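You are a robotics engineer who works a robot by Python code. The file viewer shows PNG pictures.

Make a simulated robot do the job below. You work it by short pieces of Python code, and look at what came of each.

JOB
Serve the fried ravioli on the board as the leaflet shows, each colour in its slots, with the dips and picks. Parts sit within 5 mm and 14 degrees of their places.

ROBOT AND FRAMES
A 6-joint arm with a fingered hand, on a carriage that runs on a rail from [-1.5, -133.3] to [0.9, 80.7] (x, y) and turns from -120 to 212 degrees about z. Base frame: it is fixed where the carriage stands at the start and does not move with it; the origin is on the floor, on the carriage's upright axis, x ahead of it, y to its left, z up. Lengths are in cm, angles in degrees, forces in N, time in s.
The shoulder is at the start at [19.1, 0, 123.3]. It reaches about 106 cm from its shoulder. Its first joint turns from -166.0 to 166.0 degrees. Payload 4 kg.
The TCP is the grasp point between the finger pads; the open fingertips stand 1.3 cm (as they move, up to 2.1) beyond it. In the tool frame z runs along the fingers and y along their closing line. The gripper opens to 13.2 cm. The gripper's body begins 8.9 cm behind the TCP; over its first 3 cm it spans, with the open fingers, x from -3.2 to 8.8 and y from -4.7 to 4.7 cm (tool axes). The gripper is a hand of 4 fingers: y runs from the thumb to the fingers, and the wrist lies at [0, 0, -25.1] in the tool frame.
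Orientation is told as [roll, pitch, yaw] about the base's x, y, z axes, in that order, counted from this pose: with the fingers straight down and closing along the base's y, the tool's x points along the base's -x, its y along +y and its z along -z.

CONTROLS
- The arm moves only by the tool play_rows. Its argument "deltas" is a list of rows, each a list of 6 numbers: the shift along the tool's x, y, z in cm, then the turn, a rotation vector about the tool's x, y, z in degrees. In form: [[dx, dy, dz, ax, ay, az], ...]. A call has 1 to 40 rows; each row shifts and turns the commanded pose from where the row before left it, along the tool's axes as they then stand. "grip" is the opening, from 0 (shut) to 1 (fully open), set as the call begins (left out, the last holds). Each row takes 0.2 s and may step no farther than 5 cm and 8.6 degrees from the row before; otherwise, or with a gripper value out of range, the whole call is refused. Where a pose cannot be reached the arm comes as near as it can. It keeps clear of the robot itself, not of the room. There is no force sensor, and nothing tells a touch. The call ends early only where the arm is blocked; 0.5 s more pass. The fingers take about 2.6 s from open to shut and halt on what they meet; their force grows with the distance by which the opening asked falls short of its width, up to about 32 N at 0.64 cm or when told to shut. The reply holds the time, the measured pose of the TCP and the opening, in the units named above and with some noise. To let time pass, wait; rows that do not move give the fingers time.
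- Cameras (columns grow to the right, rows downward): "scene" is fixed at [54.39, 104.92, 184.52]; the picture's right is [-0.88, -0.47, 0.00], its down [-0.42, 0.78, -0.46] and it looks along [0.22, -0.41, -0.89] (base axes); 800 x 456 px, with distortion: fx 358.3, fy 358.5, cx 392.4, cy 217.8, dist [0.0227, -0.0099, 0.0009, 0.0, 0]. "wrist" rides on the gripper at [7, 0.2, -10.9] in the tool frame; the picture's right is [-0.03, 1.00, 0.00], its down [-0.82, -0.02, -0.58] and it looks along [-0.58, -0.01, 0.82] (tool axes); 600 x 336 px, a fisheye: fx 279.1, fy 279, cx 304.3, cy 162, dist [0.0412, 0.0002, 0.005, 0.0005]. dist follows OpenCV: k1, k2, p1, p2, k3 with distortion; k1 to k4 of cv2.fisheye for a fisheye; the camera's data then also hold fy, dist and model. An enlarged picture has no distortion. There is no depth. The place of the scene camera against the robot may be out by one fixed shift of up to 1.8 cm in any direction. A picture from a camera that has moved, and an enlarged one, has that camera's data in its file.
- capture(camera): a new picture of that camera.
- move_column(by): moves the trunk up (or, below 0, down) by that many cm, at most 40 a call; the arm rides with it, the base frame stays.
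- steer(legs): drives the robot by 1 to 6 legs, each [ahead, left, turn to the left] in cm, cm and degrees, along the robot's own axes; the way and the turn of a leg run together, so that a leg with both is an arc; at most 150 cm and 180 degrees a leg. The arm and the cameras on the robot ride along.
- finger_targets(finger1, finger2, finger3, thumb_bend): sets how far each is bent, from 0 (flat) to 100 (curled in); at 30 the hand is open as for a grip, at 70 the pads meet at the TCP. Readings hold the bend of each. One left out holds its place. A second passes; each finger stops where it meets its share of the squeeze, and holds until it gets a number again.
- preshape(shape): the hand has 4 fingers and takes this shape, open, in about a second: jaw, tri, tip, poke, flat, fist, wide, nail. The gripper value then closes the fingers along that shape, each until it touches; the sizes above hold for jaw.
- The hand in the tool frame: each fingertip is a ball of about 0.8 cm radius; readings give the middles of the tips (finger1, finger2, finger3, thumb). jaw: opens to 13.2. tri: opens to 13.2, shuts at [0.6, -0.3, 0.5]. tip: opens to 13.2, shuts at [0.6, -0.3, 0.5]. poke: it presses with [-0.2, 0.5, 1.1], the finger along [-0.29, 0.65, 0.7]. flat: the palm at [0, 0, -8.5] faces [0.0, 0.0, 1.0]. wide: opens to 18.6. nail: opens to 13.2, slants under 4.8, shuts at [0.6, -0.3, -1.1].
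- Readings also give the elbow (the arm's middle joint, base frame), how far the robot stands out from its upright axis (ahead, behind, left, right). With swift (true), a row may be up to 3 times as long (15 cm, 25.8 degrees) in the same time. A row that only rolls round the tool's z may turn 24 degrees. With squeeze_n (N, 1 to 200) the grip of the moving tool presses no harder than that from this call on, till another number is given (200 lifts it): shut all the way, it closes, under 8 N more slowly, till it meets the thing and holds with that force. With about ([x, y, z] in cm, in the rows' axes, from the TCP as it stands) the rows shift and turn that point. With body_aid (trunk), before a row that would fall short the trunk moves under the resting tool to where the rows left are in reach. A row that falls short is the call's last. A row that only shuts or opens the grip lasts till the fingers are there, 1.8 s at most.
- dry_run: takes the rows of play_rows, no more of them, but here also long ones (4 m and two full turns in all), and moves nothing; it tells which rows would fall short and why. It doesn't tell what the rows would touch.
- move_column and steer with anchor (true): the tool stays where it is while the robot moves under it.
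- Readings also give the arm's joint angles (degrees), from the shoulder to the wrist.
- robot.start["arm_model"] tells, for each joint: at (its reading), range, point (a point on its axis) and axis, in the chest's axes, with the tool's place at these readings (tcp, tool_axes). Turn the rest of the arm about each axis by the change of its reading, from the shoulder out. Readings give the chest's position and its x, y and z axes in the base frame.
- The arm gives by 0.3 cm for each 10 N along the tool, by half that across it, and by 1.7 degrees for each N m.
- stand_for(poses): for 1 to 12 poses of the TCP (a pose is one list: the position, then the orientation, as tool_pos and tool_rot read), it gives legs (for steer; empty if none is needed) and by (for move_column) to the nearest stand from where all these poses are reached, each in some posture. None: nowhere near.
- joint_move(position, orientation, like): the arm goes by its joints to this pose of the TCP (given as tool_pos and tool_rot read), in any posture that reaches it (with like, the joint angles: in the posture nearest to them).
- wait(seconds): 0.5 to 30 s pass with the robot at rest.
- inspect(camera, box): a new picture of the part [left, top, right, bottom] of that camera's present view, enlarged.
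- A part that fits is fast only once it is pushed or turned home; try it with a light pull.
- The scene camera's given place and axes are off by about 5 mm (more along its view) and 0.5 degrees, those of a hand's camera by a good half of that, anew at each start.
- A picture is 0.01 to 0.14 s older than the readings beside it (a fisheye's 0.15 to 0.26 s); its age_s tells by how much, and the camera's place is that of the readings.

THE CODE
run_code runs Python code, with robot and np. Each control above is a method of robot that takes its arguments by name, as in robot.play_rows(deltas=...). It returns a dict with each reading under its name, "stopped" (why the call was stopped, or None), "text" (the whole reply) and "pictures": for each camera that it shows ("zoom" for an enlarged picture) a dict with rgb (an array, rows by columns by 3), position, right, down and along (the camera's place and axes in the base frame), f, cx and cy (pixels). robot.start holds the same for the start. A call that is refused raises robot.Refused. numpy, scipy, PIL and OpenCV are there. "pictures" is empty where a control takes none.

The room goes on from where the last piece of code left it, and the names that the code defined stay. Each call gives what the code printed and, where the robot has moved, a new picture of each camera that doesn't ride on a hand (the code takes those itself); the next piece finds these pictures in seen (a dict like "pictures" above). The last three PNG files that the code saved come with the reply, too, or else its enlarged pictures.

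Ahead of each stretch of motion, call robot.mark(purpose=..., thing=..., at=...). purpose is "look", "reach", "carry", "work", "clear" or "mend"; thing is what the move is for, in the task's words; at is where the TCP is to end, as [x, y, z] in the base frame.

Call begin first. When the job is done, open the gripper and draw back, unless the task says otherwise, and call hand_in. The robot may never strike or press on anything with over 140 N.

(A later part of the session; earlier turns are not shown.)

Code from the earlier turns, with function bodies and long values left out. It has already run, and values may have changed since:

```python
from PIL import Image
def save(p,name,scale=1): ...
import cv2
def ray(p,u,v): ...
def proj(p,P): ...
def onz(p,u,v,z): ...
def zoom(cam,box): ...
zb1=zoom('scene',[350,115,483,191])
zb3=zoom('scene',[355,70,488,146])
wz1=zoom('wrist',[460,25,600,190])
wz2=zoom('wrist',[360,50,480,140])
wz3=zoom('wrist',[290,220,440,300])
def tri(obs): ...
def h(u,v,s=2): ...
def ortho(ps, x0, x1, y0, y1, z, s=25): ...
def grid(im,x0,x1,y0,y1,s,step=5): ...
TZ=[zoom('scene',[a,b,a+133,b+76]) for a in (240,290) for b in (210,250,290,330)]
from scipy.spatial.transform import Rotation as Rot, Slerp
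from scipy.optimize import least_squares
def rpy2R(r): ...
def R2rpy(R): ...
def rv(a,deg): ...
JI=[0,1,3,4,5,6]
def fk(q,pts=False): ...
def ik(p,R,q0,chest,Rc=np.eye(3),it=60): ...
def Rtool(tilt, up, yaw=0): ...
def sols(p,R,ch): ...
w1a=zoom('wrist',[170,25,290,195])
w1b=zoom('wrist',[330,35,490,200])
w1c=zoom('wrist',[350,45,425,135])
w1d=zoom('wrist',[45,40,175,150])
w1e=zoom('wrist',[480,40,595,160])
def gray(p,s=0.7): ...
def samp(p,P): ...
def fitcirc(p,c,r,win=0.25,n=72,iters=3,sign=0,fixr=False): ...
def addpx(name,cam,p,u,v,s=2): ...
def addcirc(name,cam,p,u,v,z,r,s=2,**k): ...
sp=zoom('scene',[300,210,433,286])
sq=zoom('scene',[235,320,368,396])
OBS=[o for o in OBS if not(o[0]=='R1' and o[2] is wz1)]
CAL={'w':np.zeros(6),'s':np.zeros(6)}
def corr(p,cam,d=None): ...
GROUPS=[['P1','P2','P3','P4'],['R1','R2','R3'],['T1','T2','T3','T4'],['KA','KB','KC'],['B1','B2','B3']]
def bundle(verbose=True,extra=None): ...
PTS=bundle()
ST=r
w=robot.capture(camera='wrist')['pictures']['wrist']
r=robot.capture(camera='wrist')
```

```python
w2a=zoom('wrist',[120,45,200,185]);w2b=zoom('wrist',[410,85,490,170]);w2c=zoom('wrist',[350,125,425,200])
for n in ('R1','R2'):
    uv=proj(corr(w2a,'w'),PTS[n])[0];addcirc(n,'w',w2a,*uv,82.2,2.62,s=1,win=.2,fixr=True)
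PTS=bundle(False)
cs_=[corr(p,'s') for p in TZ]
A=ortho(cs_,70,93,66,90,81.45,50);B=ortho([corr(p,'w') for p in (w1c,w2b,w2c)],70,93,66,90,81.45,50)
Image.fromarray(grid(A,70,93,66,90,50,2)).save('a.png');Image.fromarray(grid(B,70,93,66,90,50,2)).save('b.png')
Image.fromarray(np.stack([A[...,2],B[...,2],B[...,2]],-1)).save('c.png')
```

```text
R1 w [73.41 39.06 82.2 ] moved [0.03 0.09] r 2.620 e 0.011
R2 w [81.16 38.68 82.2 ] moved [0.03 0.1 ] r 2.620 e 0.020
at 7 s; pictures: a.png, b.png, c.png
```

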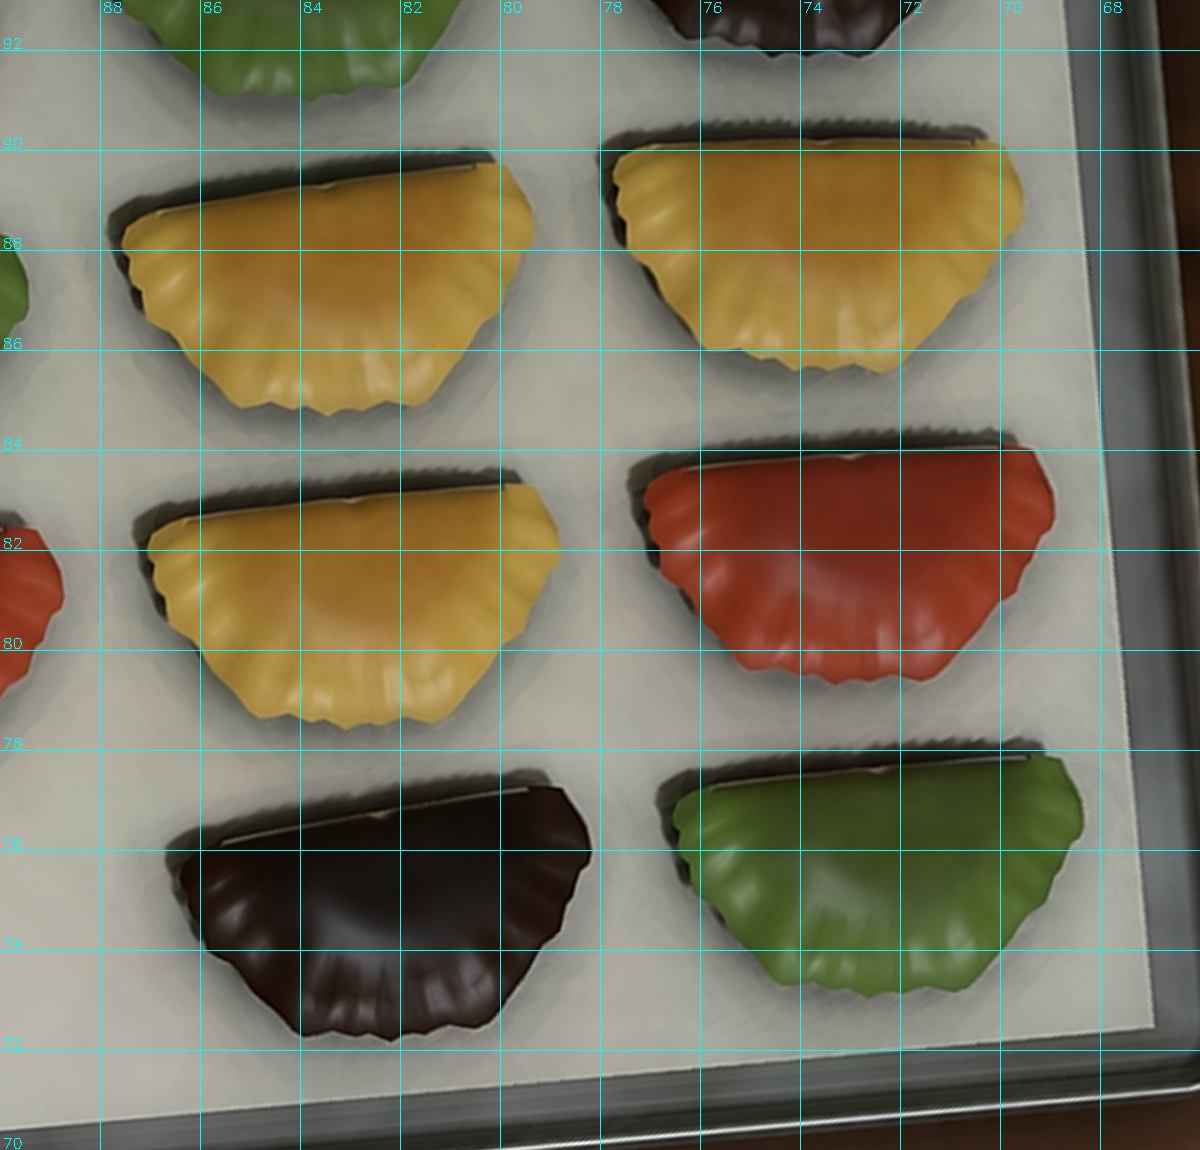

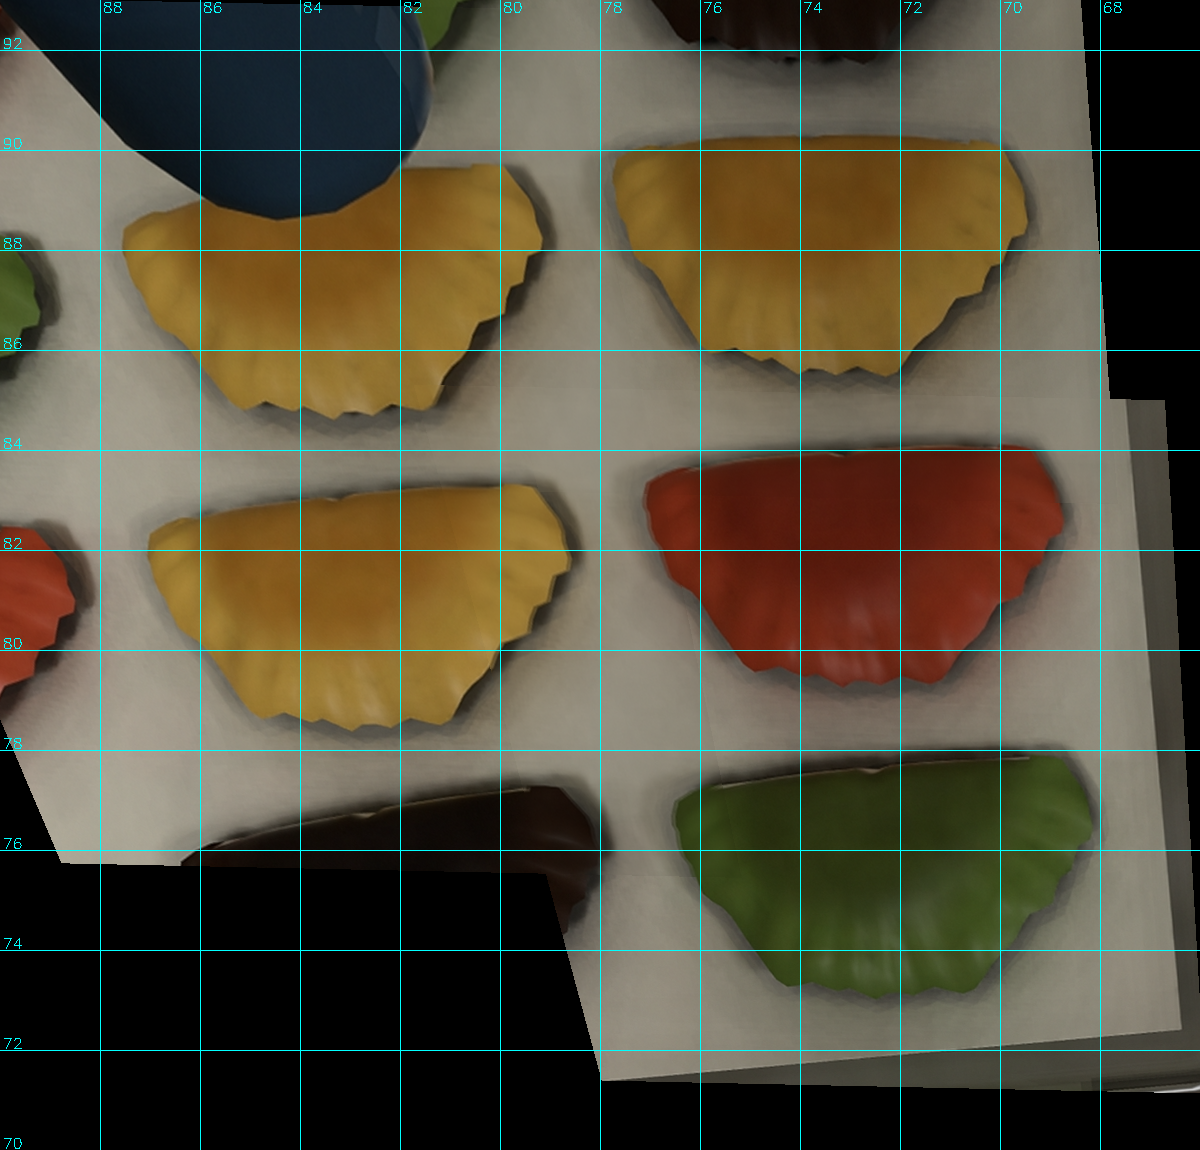

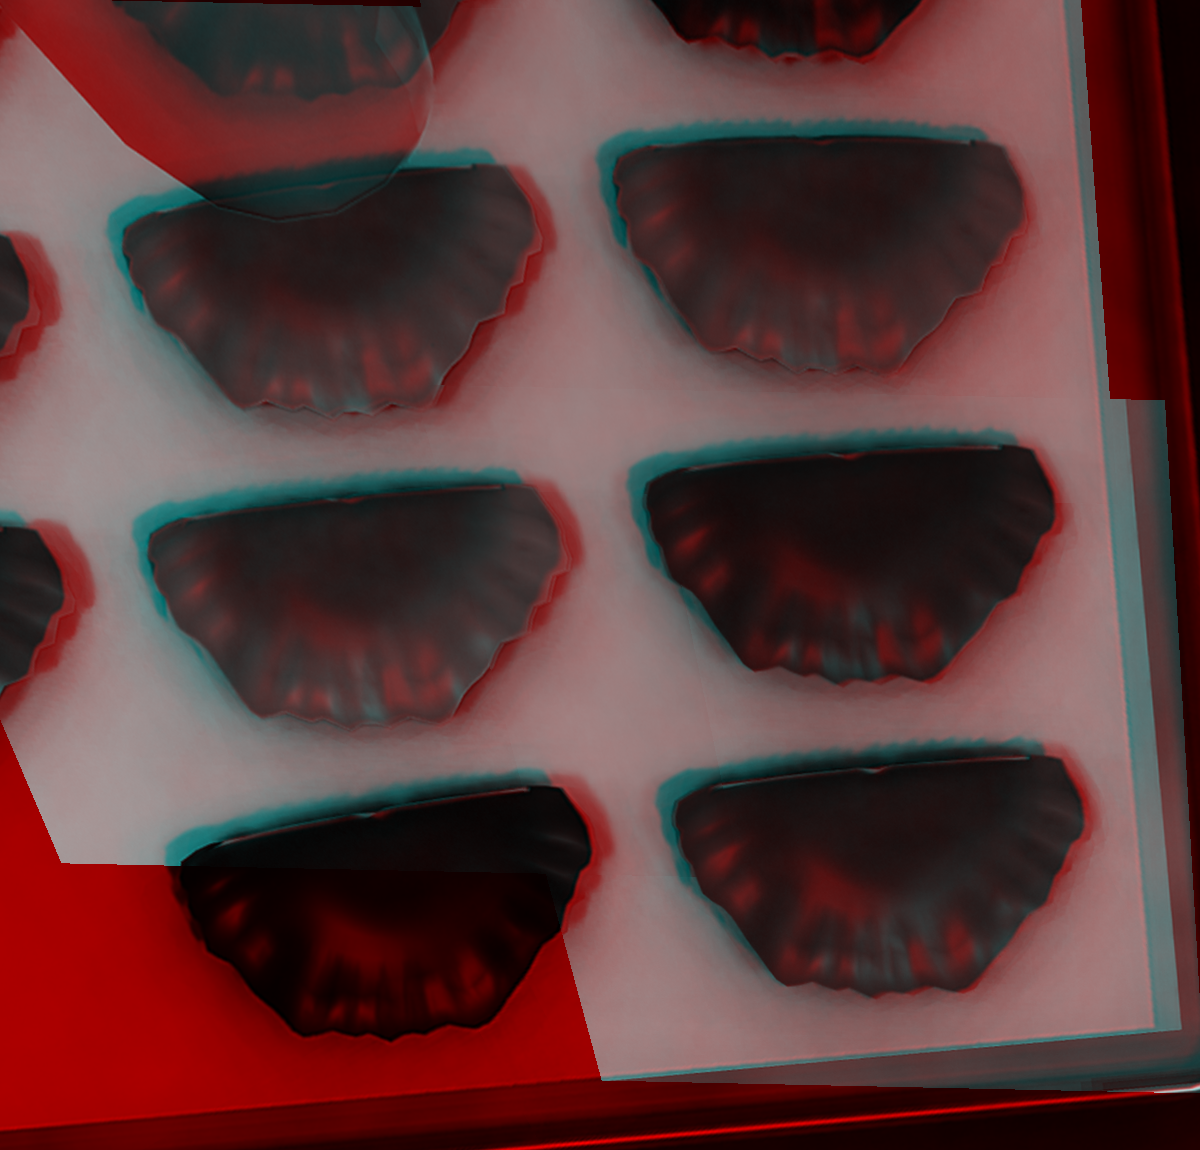

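```python
from scipy.spatial import cKDTree
def masks(im):
    hsv=cv2.cvtColor(im,cv2.COLOR_RGB2HSV).astype(int);H,Sa,V=hsv[...,0],hsv[...,1],hsv[...,2]
    return {'Y':(Sa>110)&(H>=13)&(H<29)&(V>70),'G':(Sa>90)&(H>=29)&(H<60)&(V>30),'R':(Sa>120)&((H<11)|(H>172))&(V>65)}
def contours(im,x1,y1,s):
    out=[]
    for k,m in masks(im).items():
        m=cv2.morphologyEx(m.astype(np.uint8),cv2.MORPH_OPEN,np.ones((3,3),np.uint8))
        for c in cv2.findContours(m,cv2.RETR_EXTERNAL,cv2.CHAIN_APPROX_NONE)[0]:
            a=cv2.contourArea(c)/s/s
            if 15<a<40: c=c[:,0].astype(float);out.append((k,np.stack([x1-(c[:,1]+.5)/s,y1-(c[:,0]+.5)/s],-1),a))
    return out
def R2d(a): a=np.radians(a);return np.array([[np.cos(a),-np.sin(a)],[np.sin(a),np.cos(a)]])
def tray_cont(ps,z=81.45):
    im=ortho(ps,68,99,64,110,z,40);return contours(im,99,110,40)
C=tray_cont(cs_)
c=min(C,key=lambda c:np.linalg.norm(c[1].mean(0)-[81,83]))[1]
e=c[(c[:,0]>82.3)&(abs(c[:,1]-83)<2.8)];k=np.polyfit(e[:,1],e[:,0],1);yaw=-np.degrees(np.arctan(k[0]))
T=c@R2d(yaw);T-=[np.median((e@R2d(yaw))[:,0]),(T[:,1].max()+T[:,1].min())/2]
TEMP=T;print(yaw,T.min(0),T.max(0))   # template: x=-v (0 at straight edge), y=u
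for v in (0.2,.4,.6,.8,1,1.2,1.5,2,2.5,3,3.5,4):
    m=abs(T[:,0]+v)<.03;print(v,T[m,1].min().round(2),T[m,1].max().round(2),end=' | ')
TT=cKDTree(TEMP)
def fitrav(c,x0=None):
    if x0 is None: m=(c.max(0)+c.min(0))/2;x0=[m[0]+2.25,m[1],3]
    s=least_squares(lambda x:TT.query((c-x[:2])@R2d(x[2]))[0],x0,loss='cauchy',f_scale=.06,diff_step=1e-4,x_scale=[1,1,15])
    return s.x,np.median(s.fun)
def ravs(ps,z=81.45):
    out=[]
    for k,c,a in tray_cont(ps,z):
        x,e=fitrav(c);out.append((k,x,a,e))
    return sorted(out,key=lambda t:(t[0],t[1][1]))
print()
for t in ravs(cs_): print(t)
# board frame
def boardframe(P):
    B={'P1':(-7.5,17.5),'P2':(-2.5,17.5),'P3':(2.5,17.5),'P4':(7.5,17.5),'R1':(-7.8,0),'R2':(0,0),'R3':(7.8,0)}
    d=(P['P4']-P['P1'])+(P['R3']-P['R1']);a=np.degrees(np.arctan2(d[1],d[0]))
    o=(P['R1']+P['R2']+P['R3'])/3
    for n in B: print(n,(P[n]-o)[:2]@R2d(a),end='; ')
    return o[:2],a
BO,BA=boardframe(PTS);print(BO,BA)
def orthoB(ps,a0,a1,b0,b1,z,s):
    qs=[]
    Rz=rv([0,0,1],BA)
    for p in ps:
        q=dict(p);q['position']=Rz.T@(p['position']-np.r_[BO,0])
        for k in('right','down','along'):q[k]=Rz.T@p[k]
        qs.append(q)
    return ortho(qs,a0,a1,b0,b1,z,s)
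im=orthoB([corr(w1a,'w')],-13,13,3,21,83.25,55);Image.fromarray(grid(im,-13,13,3,21,55,2)).save('a.png')
im=orthoB([corr(zb1,'s')],-13,13,-18,0,83.25,55);Image.fromarray(grid(im,-13,13,-18,0,55,2)).save('b.png')
im=orthoB([corr(w1d,'w')],-13,13,-18,0,83.25,55);Image.fromarray(grid(im,-13,13,-18,0,55,2)).save('c.png')
```

```text
5.750995544849046 [-4.57 -4.11] [0.04 4.11]
0.2 -3.75 3.81 | 0.4 -3.84 4.03 | 0.6 -3.94 4.1 | 0.8 -4.02 4.07 | 1 -4.08 3.99 | 1.2 -4.11 4.04 | 1.5 -4.1 3.94 | 2 -3.73 3.84 | 2.5 -3.43 3.39 | 3 -3.17 3.11 | 3.5 -2.54 2.76 | 4 -2.07 2.38 | 
('G', array([77.6 , 72.54,  4.91]), 28.749374999999997, np.float64(0.026387409499411433))
('G', array([95.56, 84.16, 10.52]), 28.6128125, np.float64(0.017319363353336236))
('G', array([88.38, 93.55, -0.14]), 29.042812500000004, np.float64(0.020370819281750902))
('G', array([ 74.95, 102.37,   3.44]), 29.012812500000003, np.float64(0.021734670531816023))
('R', array([83.87, 73.09,  3.75]), 29.151875, np.float64(0.013486051659746683))
('R', array([82.09, 92.97,  6.07]), 28.600625, np.float64(0.025781859972745846))
('R', array([94.62, 94.1 ,  2.95]), 28.73125, np.float64(0.033732215453437145))
('R', array([ 87.48, 103.48,  11.83]), 28.900937499999998, np.float64(0.026376695285831638))
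('Y', array([90.16, 73.66,  0.49]), 29.316250000000004, np.float64(0.014620367588828745))
('Y', array([83.  , 83.04,  5.74]), 29.3278125, np.float64(0.004891071329724679))
('Y', array([89.28, 83.6 ,  8.12]), 29.2815625, np.float64(0.012833036296734598))
('Y', array([ 81.23, 102.93,   9.36]), 29.249374999999997, np.float64(0.01420671219127624))
P1 [-7.5  17.73]; P2 [-2.5  17.74]; P3 [ 2.49 17.74]; P4 [ 7.49 17.74]; R1 [-7.79  0.  ]; R2 [0. 0.]; R3 [ 7.79 -0.01]; [81.37 38.44] -2.7239262676802176
at 7 s; pictures: a.png, b.png, c.png
```

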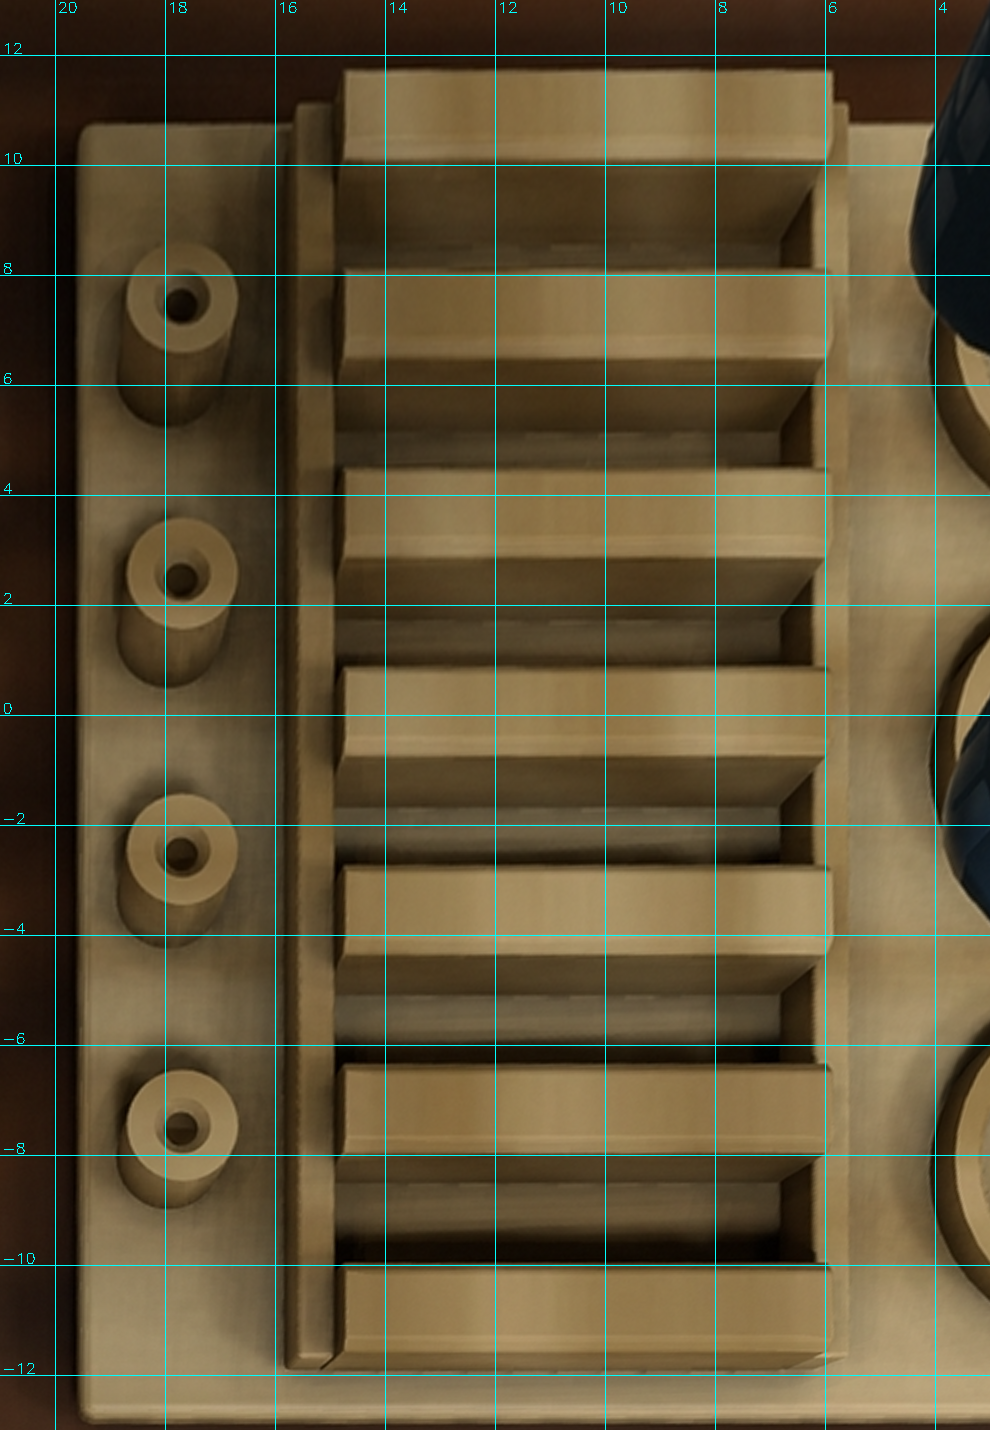

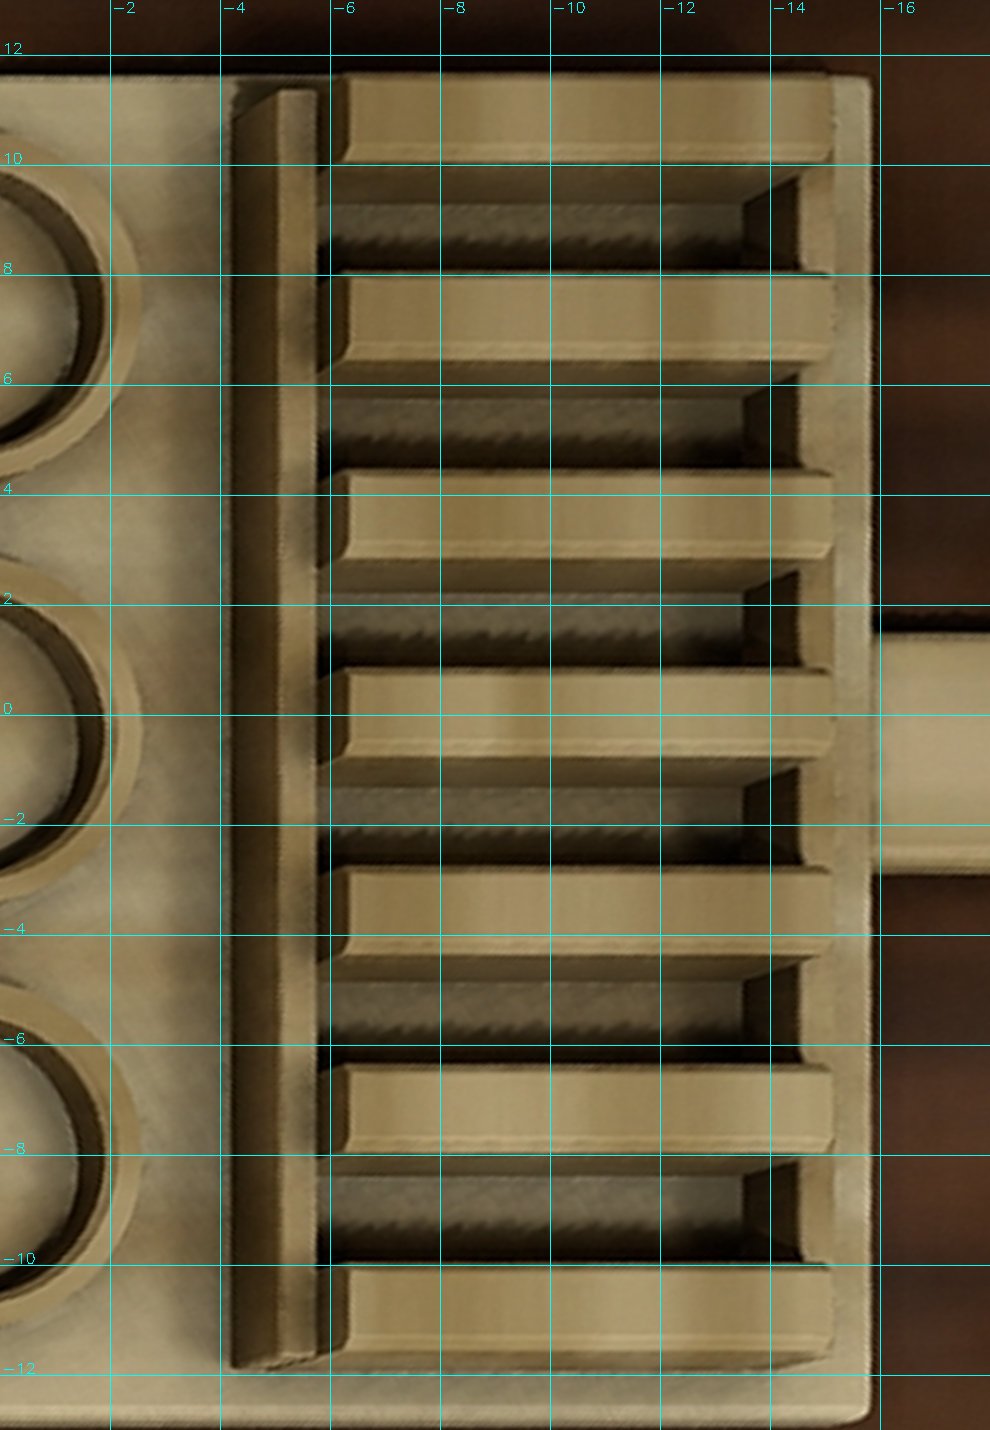

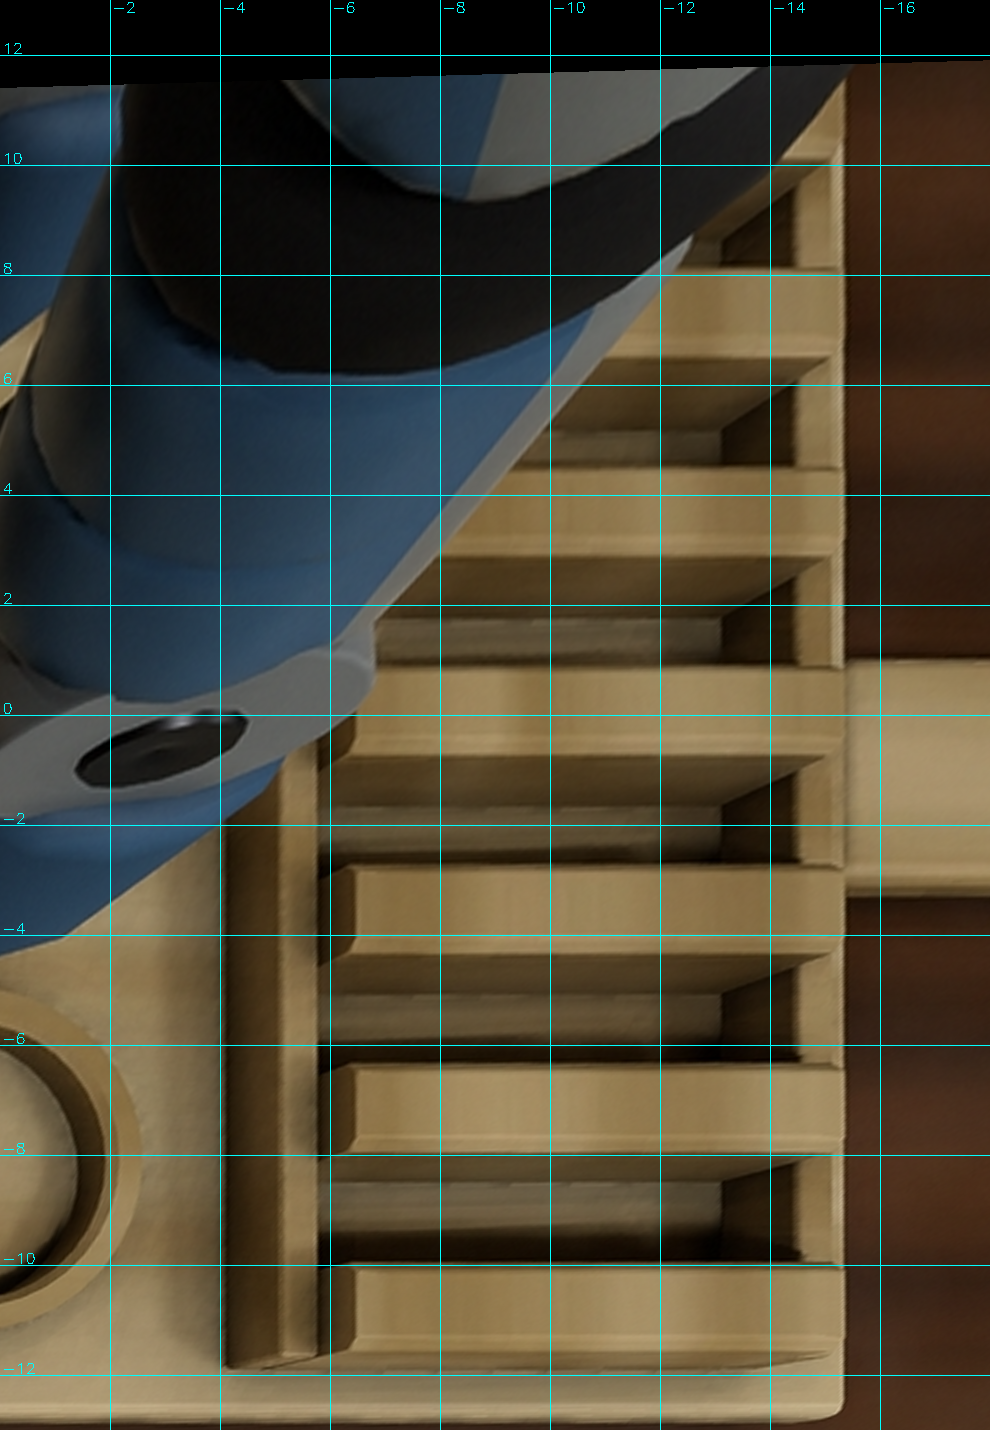

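```python
G=np.array([-1.8,0,0.55])
CMD=[np.array([71.56,61.6,106.39]),rpy2R([0,0,0.08])]
def meas(r=None):
    r=r or ST;return np.array(r['tool_pos']),rpy2R(r['tool_rot'])
def chest(): return np.array(ST['chest position']),np.array(ST['chest axes']).T
def ang(Ra,Rb): return np.degrees(Rot.from_matrix(Ra.T@Rb).magnitude())
def torows(poses):
    p,R=CMD;rows=[]
    for q,Q in poses:
        rows.append([round(float(x),4) for x in np.r_[R.T@(q-p),np.degrees(Rot.from_matrix(R.T@Q).as_rotvec())]]);p,R=q,Q
    return rows
def resample(f,vmax=4.0,wmax=8.3,acc=0.25,v0=0.3,v1=0.2,slow=None,N=600):
    # f(s)->(p,R); step limited, with ease in and out; slow(s) caps the step in cm
    ss=np.linspace(0,1,N+1);P=[f(s) for s in ss]
    dl=np.array([np.linalg.norm(P[i+1][0]-P[i][0]) for i in range(N)]);da=np.array([ang(P[i][1],P[i+1][1]) for i in range(N)])
    vm=np.array([min(vmax,slow(s)) if slow else vmax for s in ss[:-1]])
    u=np.maximum(np.maximum(dl/vm,da/wmax),1e-9);U=np.r_[0,np.cumsum(u)];m=(U[1:]+U[:-1])/2
    sp=np.minimum(1,np.minimum(np.sqrt(v0**2+2*acc*m),np.sqrt(v1**2+2*acc*(U[-1]-m))))
    T=np.r_[0,np.cumsum(u/sp)];n=max(1,int(np.ceil(T[-1])))
    return [f(float(np.interp(T[-1]*k/n,T,ss))) for k in range(1,n+1)]
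def joints(poses,q=None):
    q=np.array(ST['joint angles'] if q is None else q,float);c,Rc=chest();Q=[]
    for p,R in poses:
        q,e=ik(p,R,q,c,Rc);Q.append(np.r_[q,e])
    return np.array(Q)
def report(poses,q=None):
    Q=joints(poses,q);print(len(poses),'rows; jmin',Q.min(0)[JI].round(),'jmax',Q.max(0)[JI].round(),'max step',np.abs(np.diff(Q[:,:7],axis=0)).max(0)[JI].round() if len(Q)>1 else '', 'err',Q[:,7].max().round(3))
    return Q
def play(poses,quiet=False,**k):
    global ST
    for i in range(0,len(poses),40):
        ch=poses[i:i+40];r=robot.play_rows(deltas=torows(ch),**k);ST=r;CMD[:]=[ch[-1][0].copy(),ch[-1][1].copy()]
        if r['stopped']: print('STOPPED',r['text']);raise RuntimeError('stopped')
    p,R=meas()
    if not quiet: print('t',r['time'],'pos',p,'err',p-CMD[0],'rot err',np.degrees(Rot.from_matrix(R@CMD[1].T).as_rotvec()),'bend',r['bend'],'J',r['joint angles'])
    return r
def at(pin,R,g=None): return (np.array(pin,float)-R@(G if g is None else g),R)
VP=0.85;TP=60;TQ=30
def pinchpt(x,z): return np.r_[x[:2]+R2d(x[2])@[-VP,0],z]
x=np.array([90.16,73.66,0.49]);R=Rtool(TP,1,x[2]);goal=at(pinchpt(x,81.55)+[-1.5,0,5],R)
c,Rc=chest();q0=np.array(ST['joint angles']);q1,e=ik(*goal,[0,40,0,90,0,-50,90],c,Rc);print(q1,e)
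def fkb(q): p,R=fk(q);return Rc@p+c,Rc@R
e0=(CMD[0]-fkb(q0)[0],Rot.from_matrix(CMD[1]@fkb(q0)[1].T).as_rotvec());print(e0)
def f(s):
    p,R=fkb(q0+(q1-q0)*s);return p+e0[0]*(1-s),Rot.from_rotvec(e0[1]*(1-s)).as_matrix()@R
path=resample(f);print(np.array([p for p,R in path])[::2]);report(path)
print(robot.dry_run(deltas=torows(path))['text'])
```

```text
[ -4.34  64.27   0.   111.43   4.13 -55.72  89.64] 2.645637931254364e-06
(array([-0.05,  0.04,  0.08]), array([-0., -0., -0.]))
[[ 72.13  61.76 105.82]
 [ 74.19  62.37 103.79]
 [ 76.65  63.23 101.37]
 [ 78.91  64.16  99.16]
 [ 80.97  65.14  97.16]
 [ 82.79  66.17  95.37]
 [ 84.37  67.24  93.78]
 [ 85.7   68.32  92.39]
 [ 86.77  69.43  91.2 ]
 [ 87.56  70.54  90.21]
 [ 88.06  71.65  89.4 ]
 [ 88.28  72.74  88.78]
 [ 88.26  73.48  88.45]]
26 rows; jmin [ -4.  31. 109.   0. -56. -96.] jmax [  9.  64. 111.   4.  38.  90.] max step [1. 1. 0. 2. 4. 9.] err 0.001
every row is in reach
fingertips at the last pose, as now bent (base frame): [[88.2, 63.4, 90.5], [88.0, 67.0, 86.5], [87.9, 80.2, 86.5], [87.9, 83.7, 90.6]]
at 7 s; pictures: scene
```

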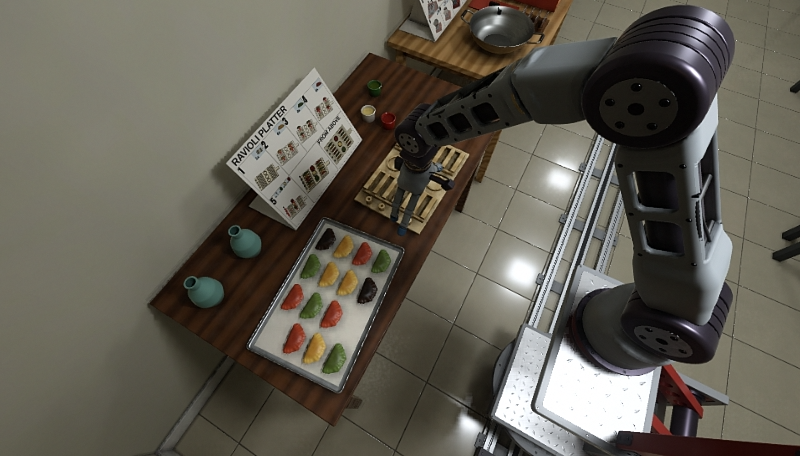

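```python
def handpts(wide=True):
    P=[]
    for s in (1,-1):
        for t in np.linspace(0,1,6):
            P.append((1.8,s*(3.2+7*t+.8*np.sin(np.pi*t)),-8.5+7.25*t,1.1));P.append((-1.8,s*(3.2+2*t+1.2*np.sin(np.pi*t)),-8.5+9.05*t,1.05))
        for x in (-2.5,2.5): P.append((x,s*3.7,-9.9,1));P.append((x,s*3.7,-13,1.2))
        P+= [(7.6,s*1.2,-10.6,.6),(9,s*1.2,-12.2,.6),(-6,s*2,-14.5,.6)]
    P+=[(0,0,-17,4.5),(0,0,-25,8)]
    return np.array(P)
HP=handpts()
def clear(poses):
    o=[]
    for p,R in poses:
        W=HP[:,:3]@R.T+p;o.append((W[:,2]-HP[:,3]).min())
    return np.array(o)
print(clear(path))
robot.mark(purpose='reach',thing='yellow ravioli',at=list(np.round(at(pinchpt(x,81.55),R)[0],1)))
r=play(path);print(r['text'])
w3=robot.capture(camera='wrist')['pictures']['wrist'];save(w3,'a.png',2.5)
save(zoom('scene',[290,170,450,290]),'b.png',1.8)
```

```text
[104.25 103.42 102.27 100.98  99.68  98.36  97.04  95.51  93.91  92.4   90.98  89.69  88.55  87.58  86.81  86.24  85.88  85.66  85.25  84.98  84.85  84.85
  84.99  85.19  85.38  85.5 ]
t 12.7 pos [88.12 73.67 88.34] err [-0.11  0.01 -0.04] rot err [-0.05 -0.1  -0.08] bend [2.0, 44.0, 44.0, 0.0] J [-4.4, 64.2, 0.0, 111.5, 4.3, -55.8, 89.6]
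time: 12.7
tool_pos: [88.12, 73.67, 88.34]
tool_rot: [0.1, 60.1, -179.5]
opening: 18.88
shape: fingers
bend: [2.0, 44.0, 44.0, 0.0]
fingertips: [[1.77, 10.18, -1.29], [-1.77, 5.18, 0.53], [-1.77, -5.1, 0.53], [1.84, -10.08, -1.38]]
joint angles: [-4.4, 64.2, 0.0, 111.5, 4.3, -55.8, 89.6]
elbow: [59.8, 73.24, 138.03]
joints allow a turn about the tool's z of: [80.0, -260.0]
trunk travel left (down, up): [-54.8, 8.1]
robot x, y, heading: [0.44, 70.09, 0.4]
stands out: [88.6, 30.0, 34.0, 226.3]
chest position: [19.87, 69.87, 123.35]
chest axes: [[1.0, 0.0014, 0.0], [-0.0014, 1.0, 0.0], [0.0, 0.0, 1.0]]
at 13 s; pictures: scene, a.png, b.png
```

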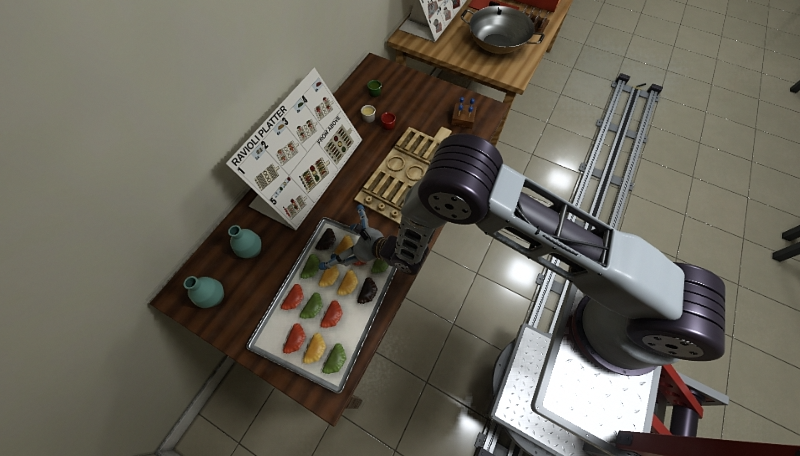

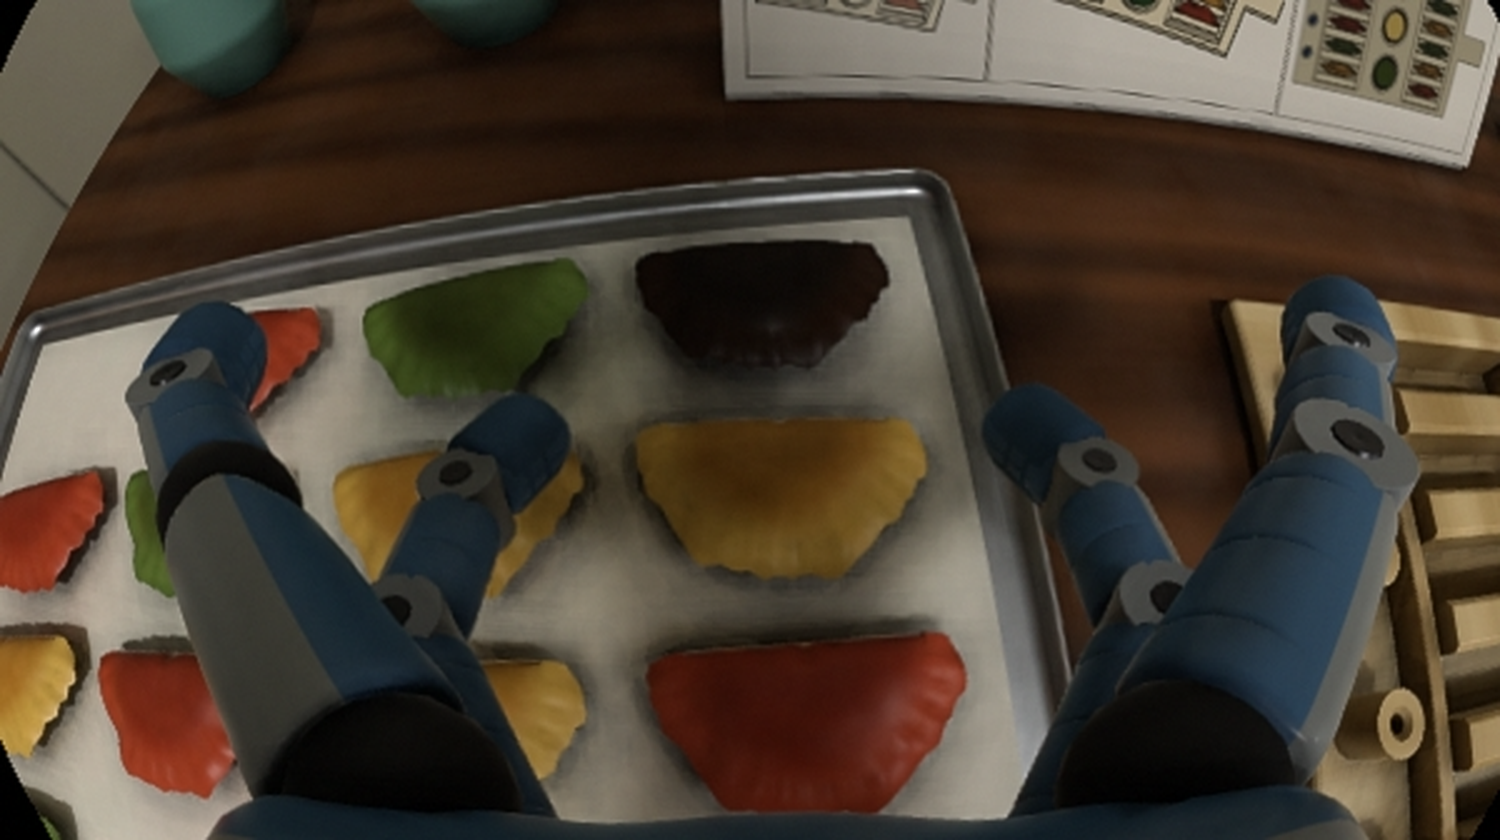

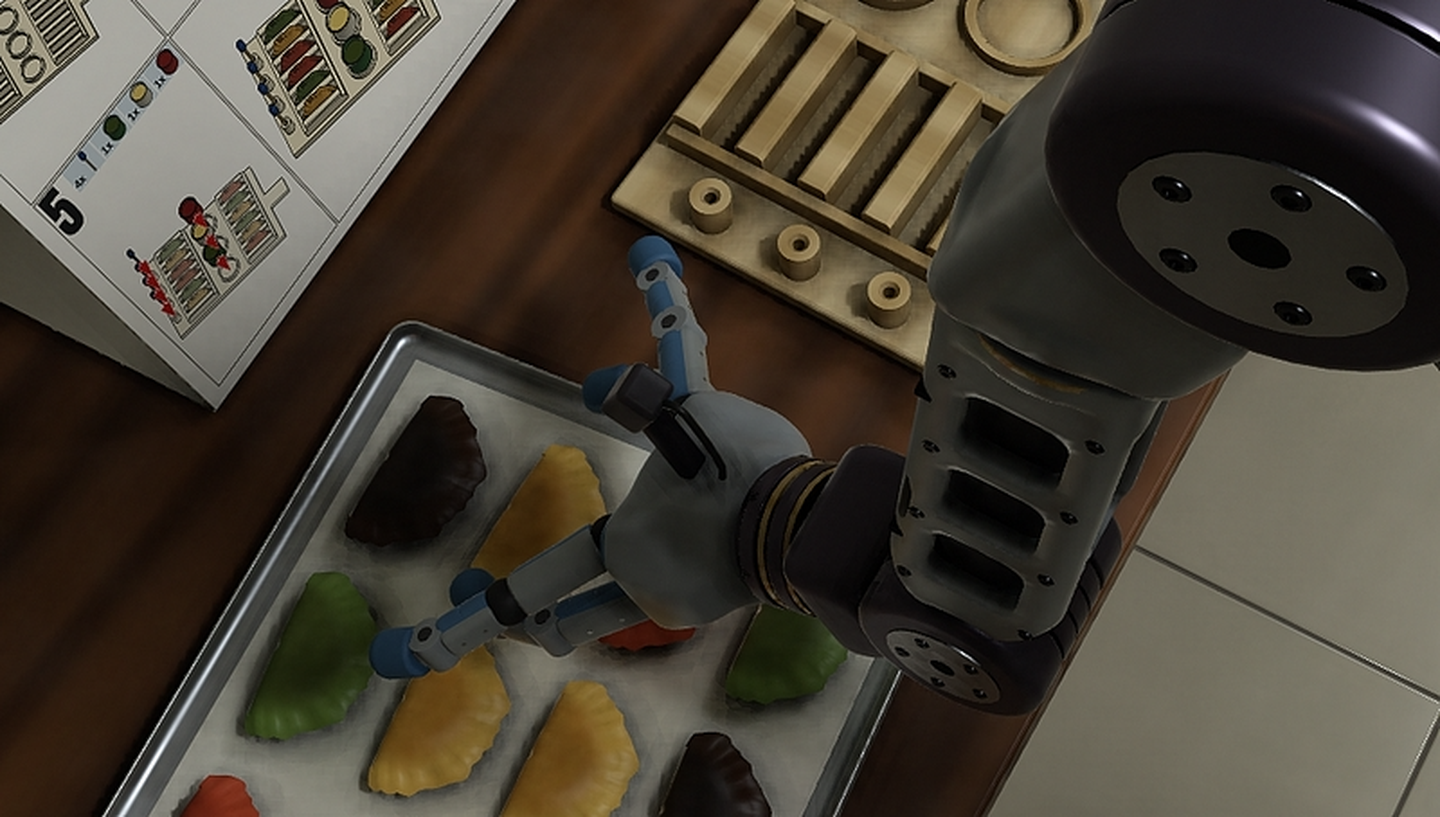

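```python
w3a=zoom('wrist',[330,65,400,115]);w3b=zoom('wrist',[2,115,50,165]);w3c=zoom('wrist',[530,260,595,320]);w3d=zoom('wrist',[130,130,470,300])
save(w3d,'b.png',2)
for n,p in (('T2',w3a),('T4',w3b),('P3',w3c)): print(n,proj(corr(p,'w'),PTS[n]))
Image.fromarray(np.hstack([w3a['rgb'],w3b['rgb'],w3c['rgb']])).save('a.png')
def totool(p,pose):
    t,R=pose;q=dict(p);q['position']=R.T@(p['position']-t)
    for k in('right','down','along'):q[k]=R.T@p[k]
    return q
def orthoP(ps,o,ex,ey,W,H,s):
    # picture right = ex, down = ey, o = top left
    J,I=np.meshgrid((np.arange(int(W*s))+.5)/s,(np.arange(int(H*s))+.5)/s)
    P=np.array(o)+J[...,None]*np.array(ex)+I[...,None]*np.array(ey)
    out=np.zeros(P.shape);wt=np.zeros(P.shape[:2]+(1,))
    for p in ps:
        uv=proj(p,P.reshape(-1,3)).reshape(P.shape[:2]+(2,)).astype(np.float32)
        im=cv2.remap(p['rgb'].astype(np.float32),uv[...,0],uv[...,1],cv2.INTER_CUBIC);hh,ww=p['rgb'].shape[:2]
        m=((uv[...,0]>1)&(uv[...,0]<ww-2)&(uv[...,1]>1)&(uv[...,1]<hh-2))[...,None];out+=im*m;wt+=m
    return np.clip(out/np.maximum(wt,1),0,255).astype(np.uint8)
im=orthoP([totool(corr(w3d,'w'),meas())],[-1.8,-9,3],[0,1,0],[0,0,-1],18,10,80)
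im=np.clip(im*1.6,0,255).astype(np.uint8)
for i in range(19): cv2.line(im,(i*80,0),(i*80,800),(0,255,255),1);cv2.putText(im,str(i-9),(i*80+2,12),0,.5,(0,255,255))
for i in range(10): cv2.line(im,(0,i*80),(1440,i*80),(0,255,255),1);cv2.putText(im,str(3-i),(2,i*80-2),0,.5,(0,255,255))
for y in (5.18,-5.1): cv2.circle(im,(int((y+9)*80),int((3-.53)*80)),64,(255,0,0),1)
Image.fromarray(im).save('c.png')
```

```text
T2 [[246.76 272.78]]
T4 [[213.73 284.56]]
P3 [[ 71.31 -55.89]]
at 13 s; pictures: b.png, a.png, c.png
```

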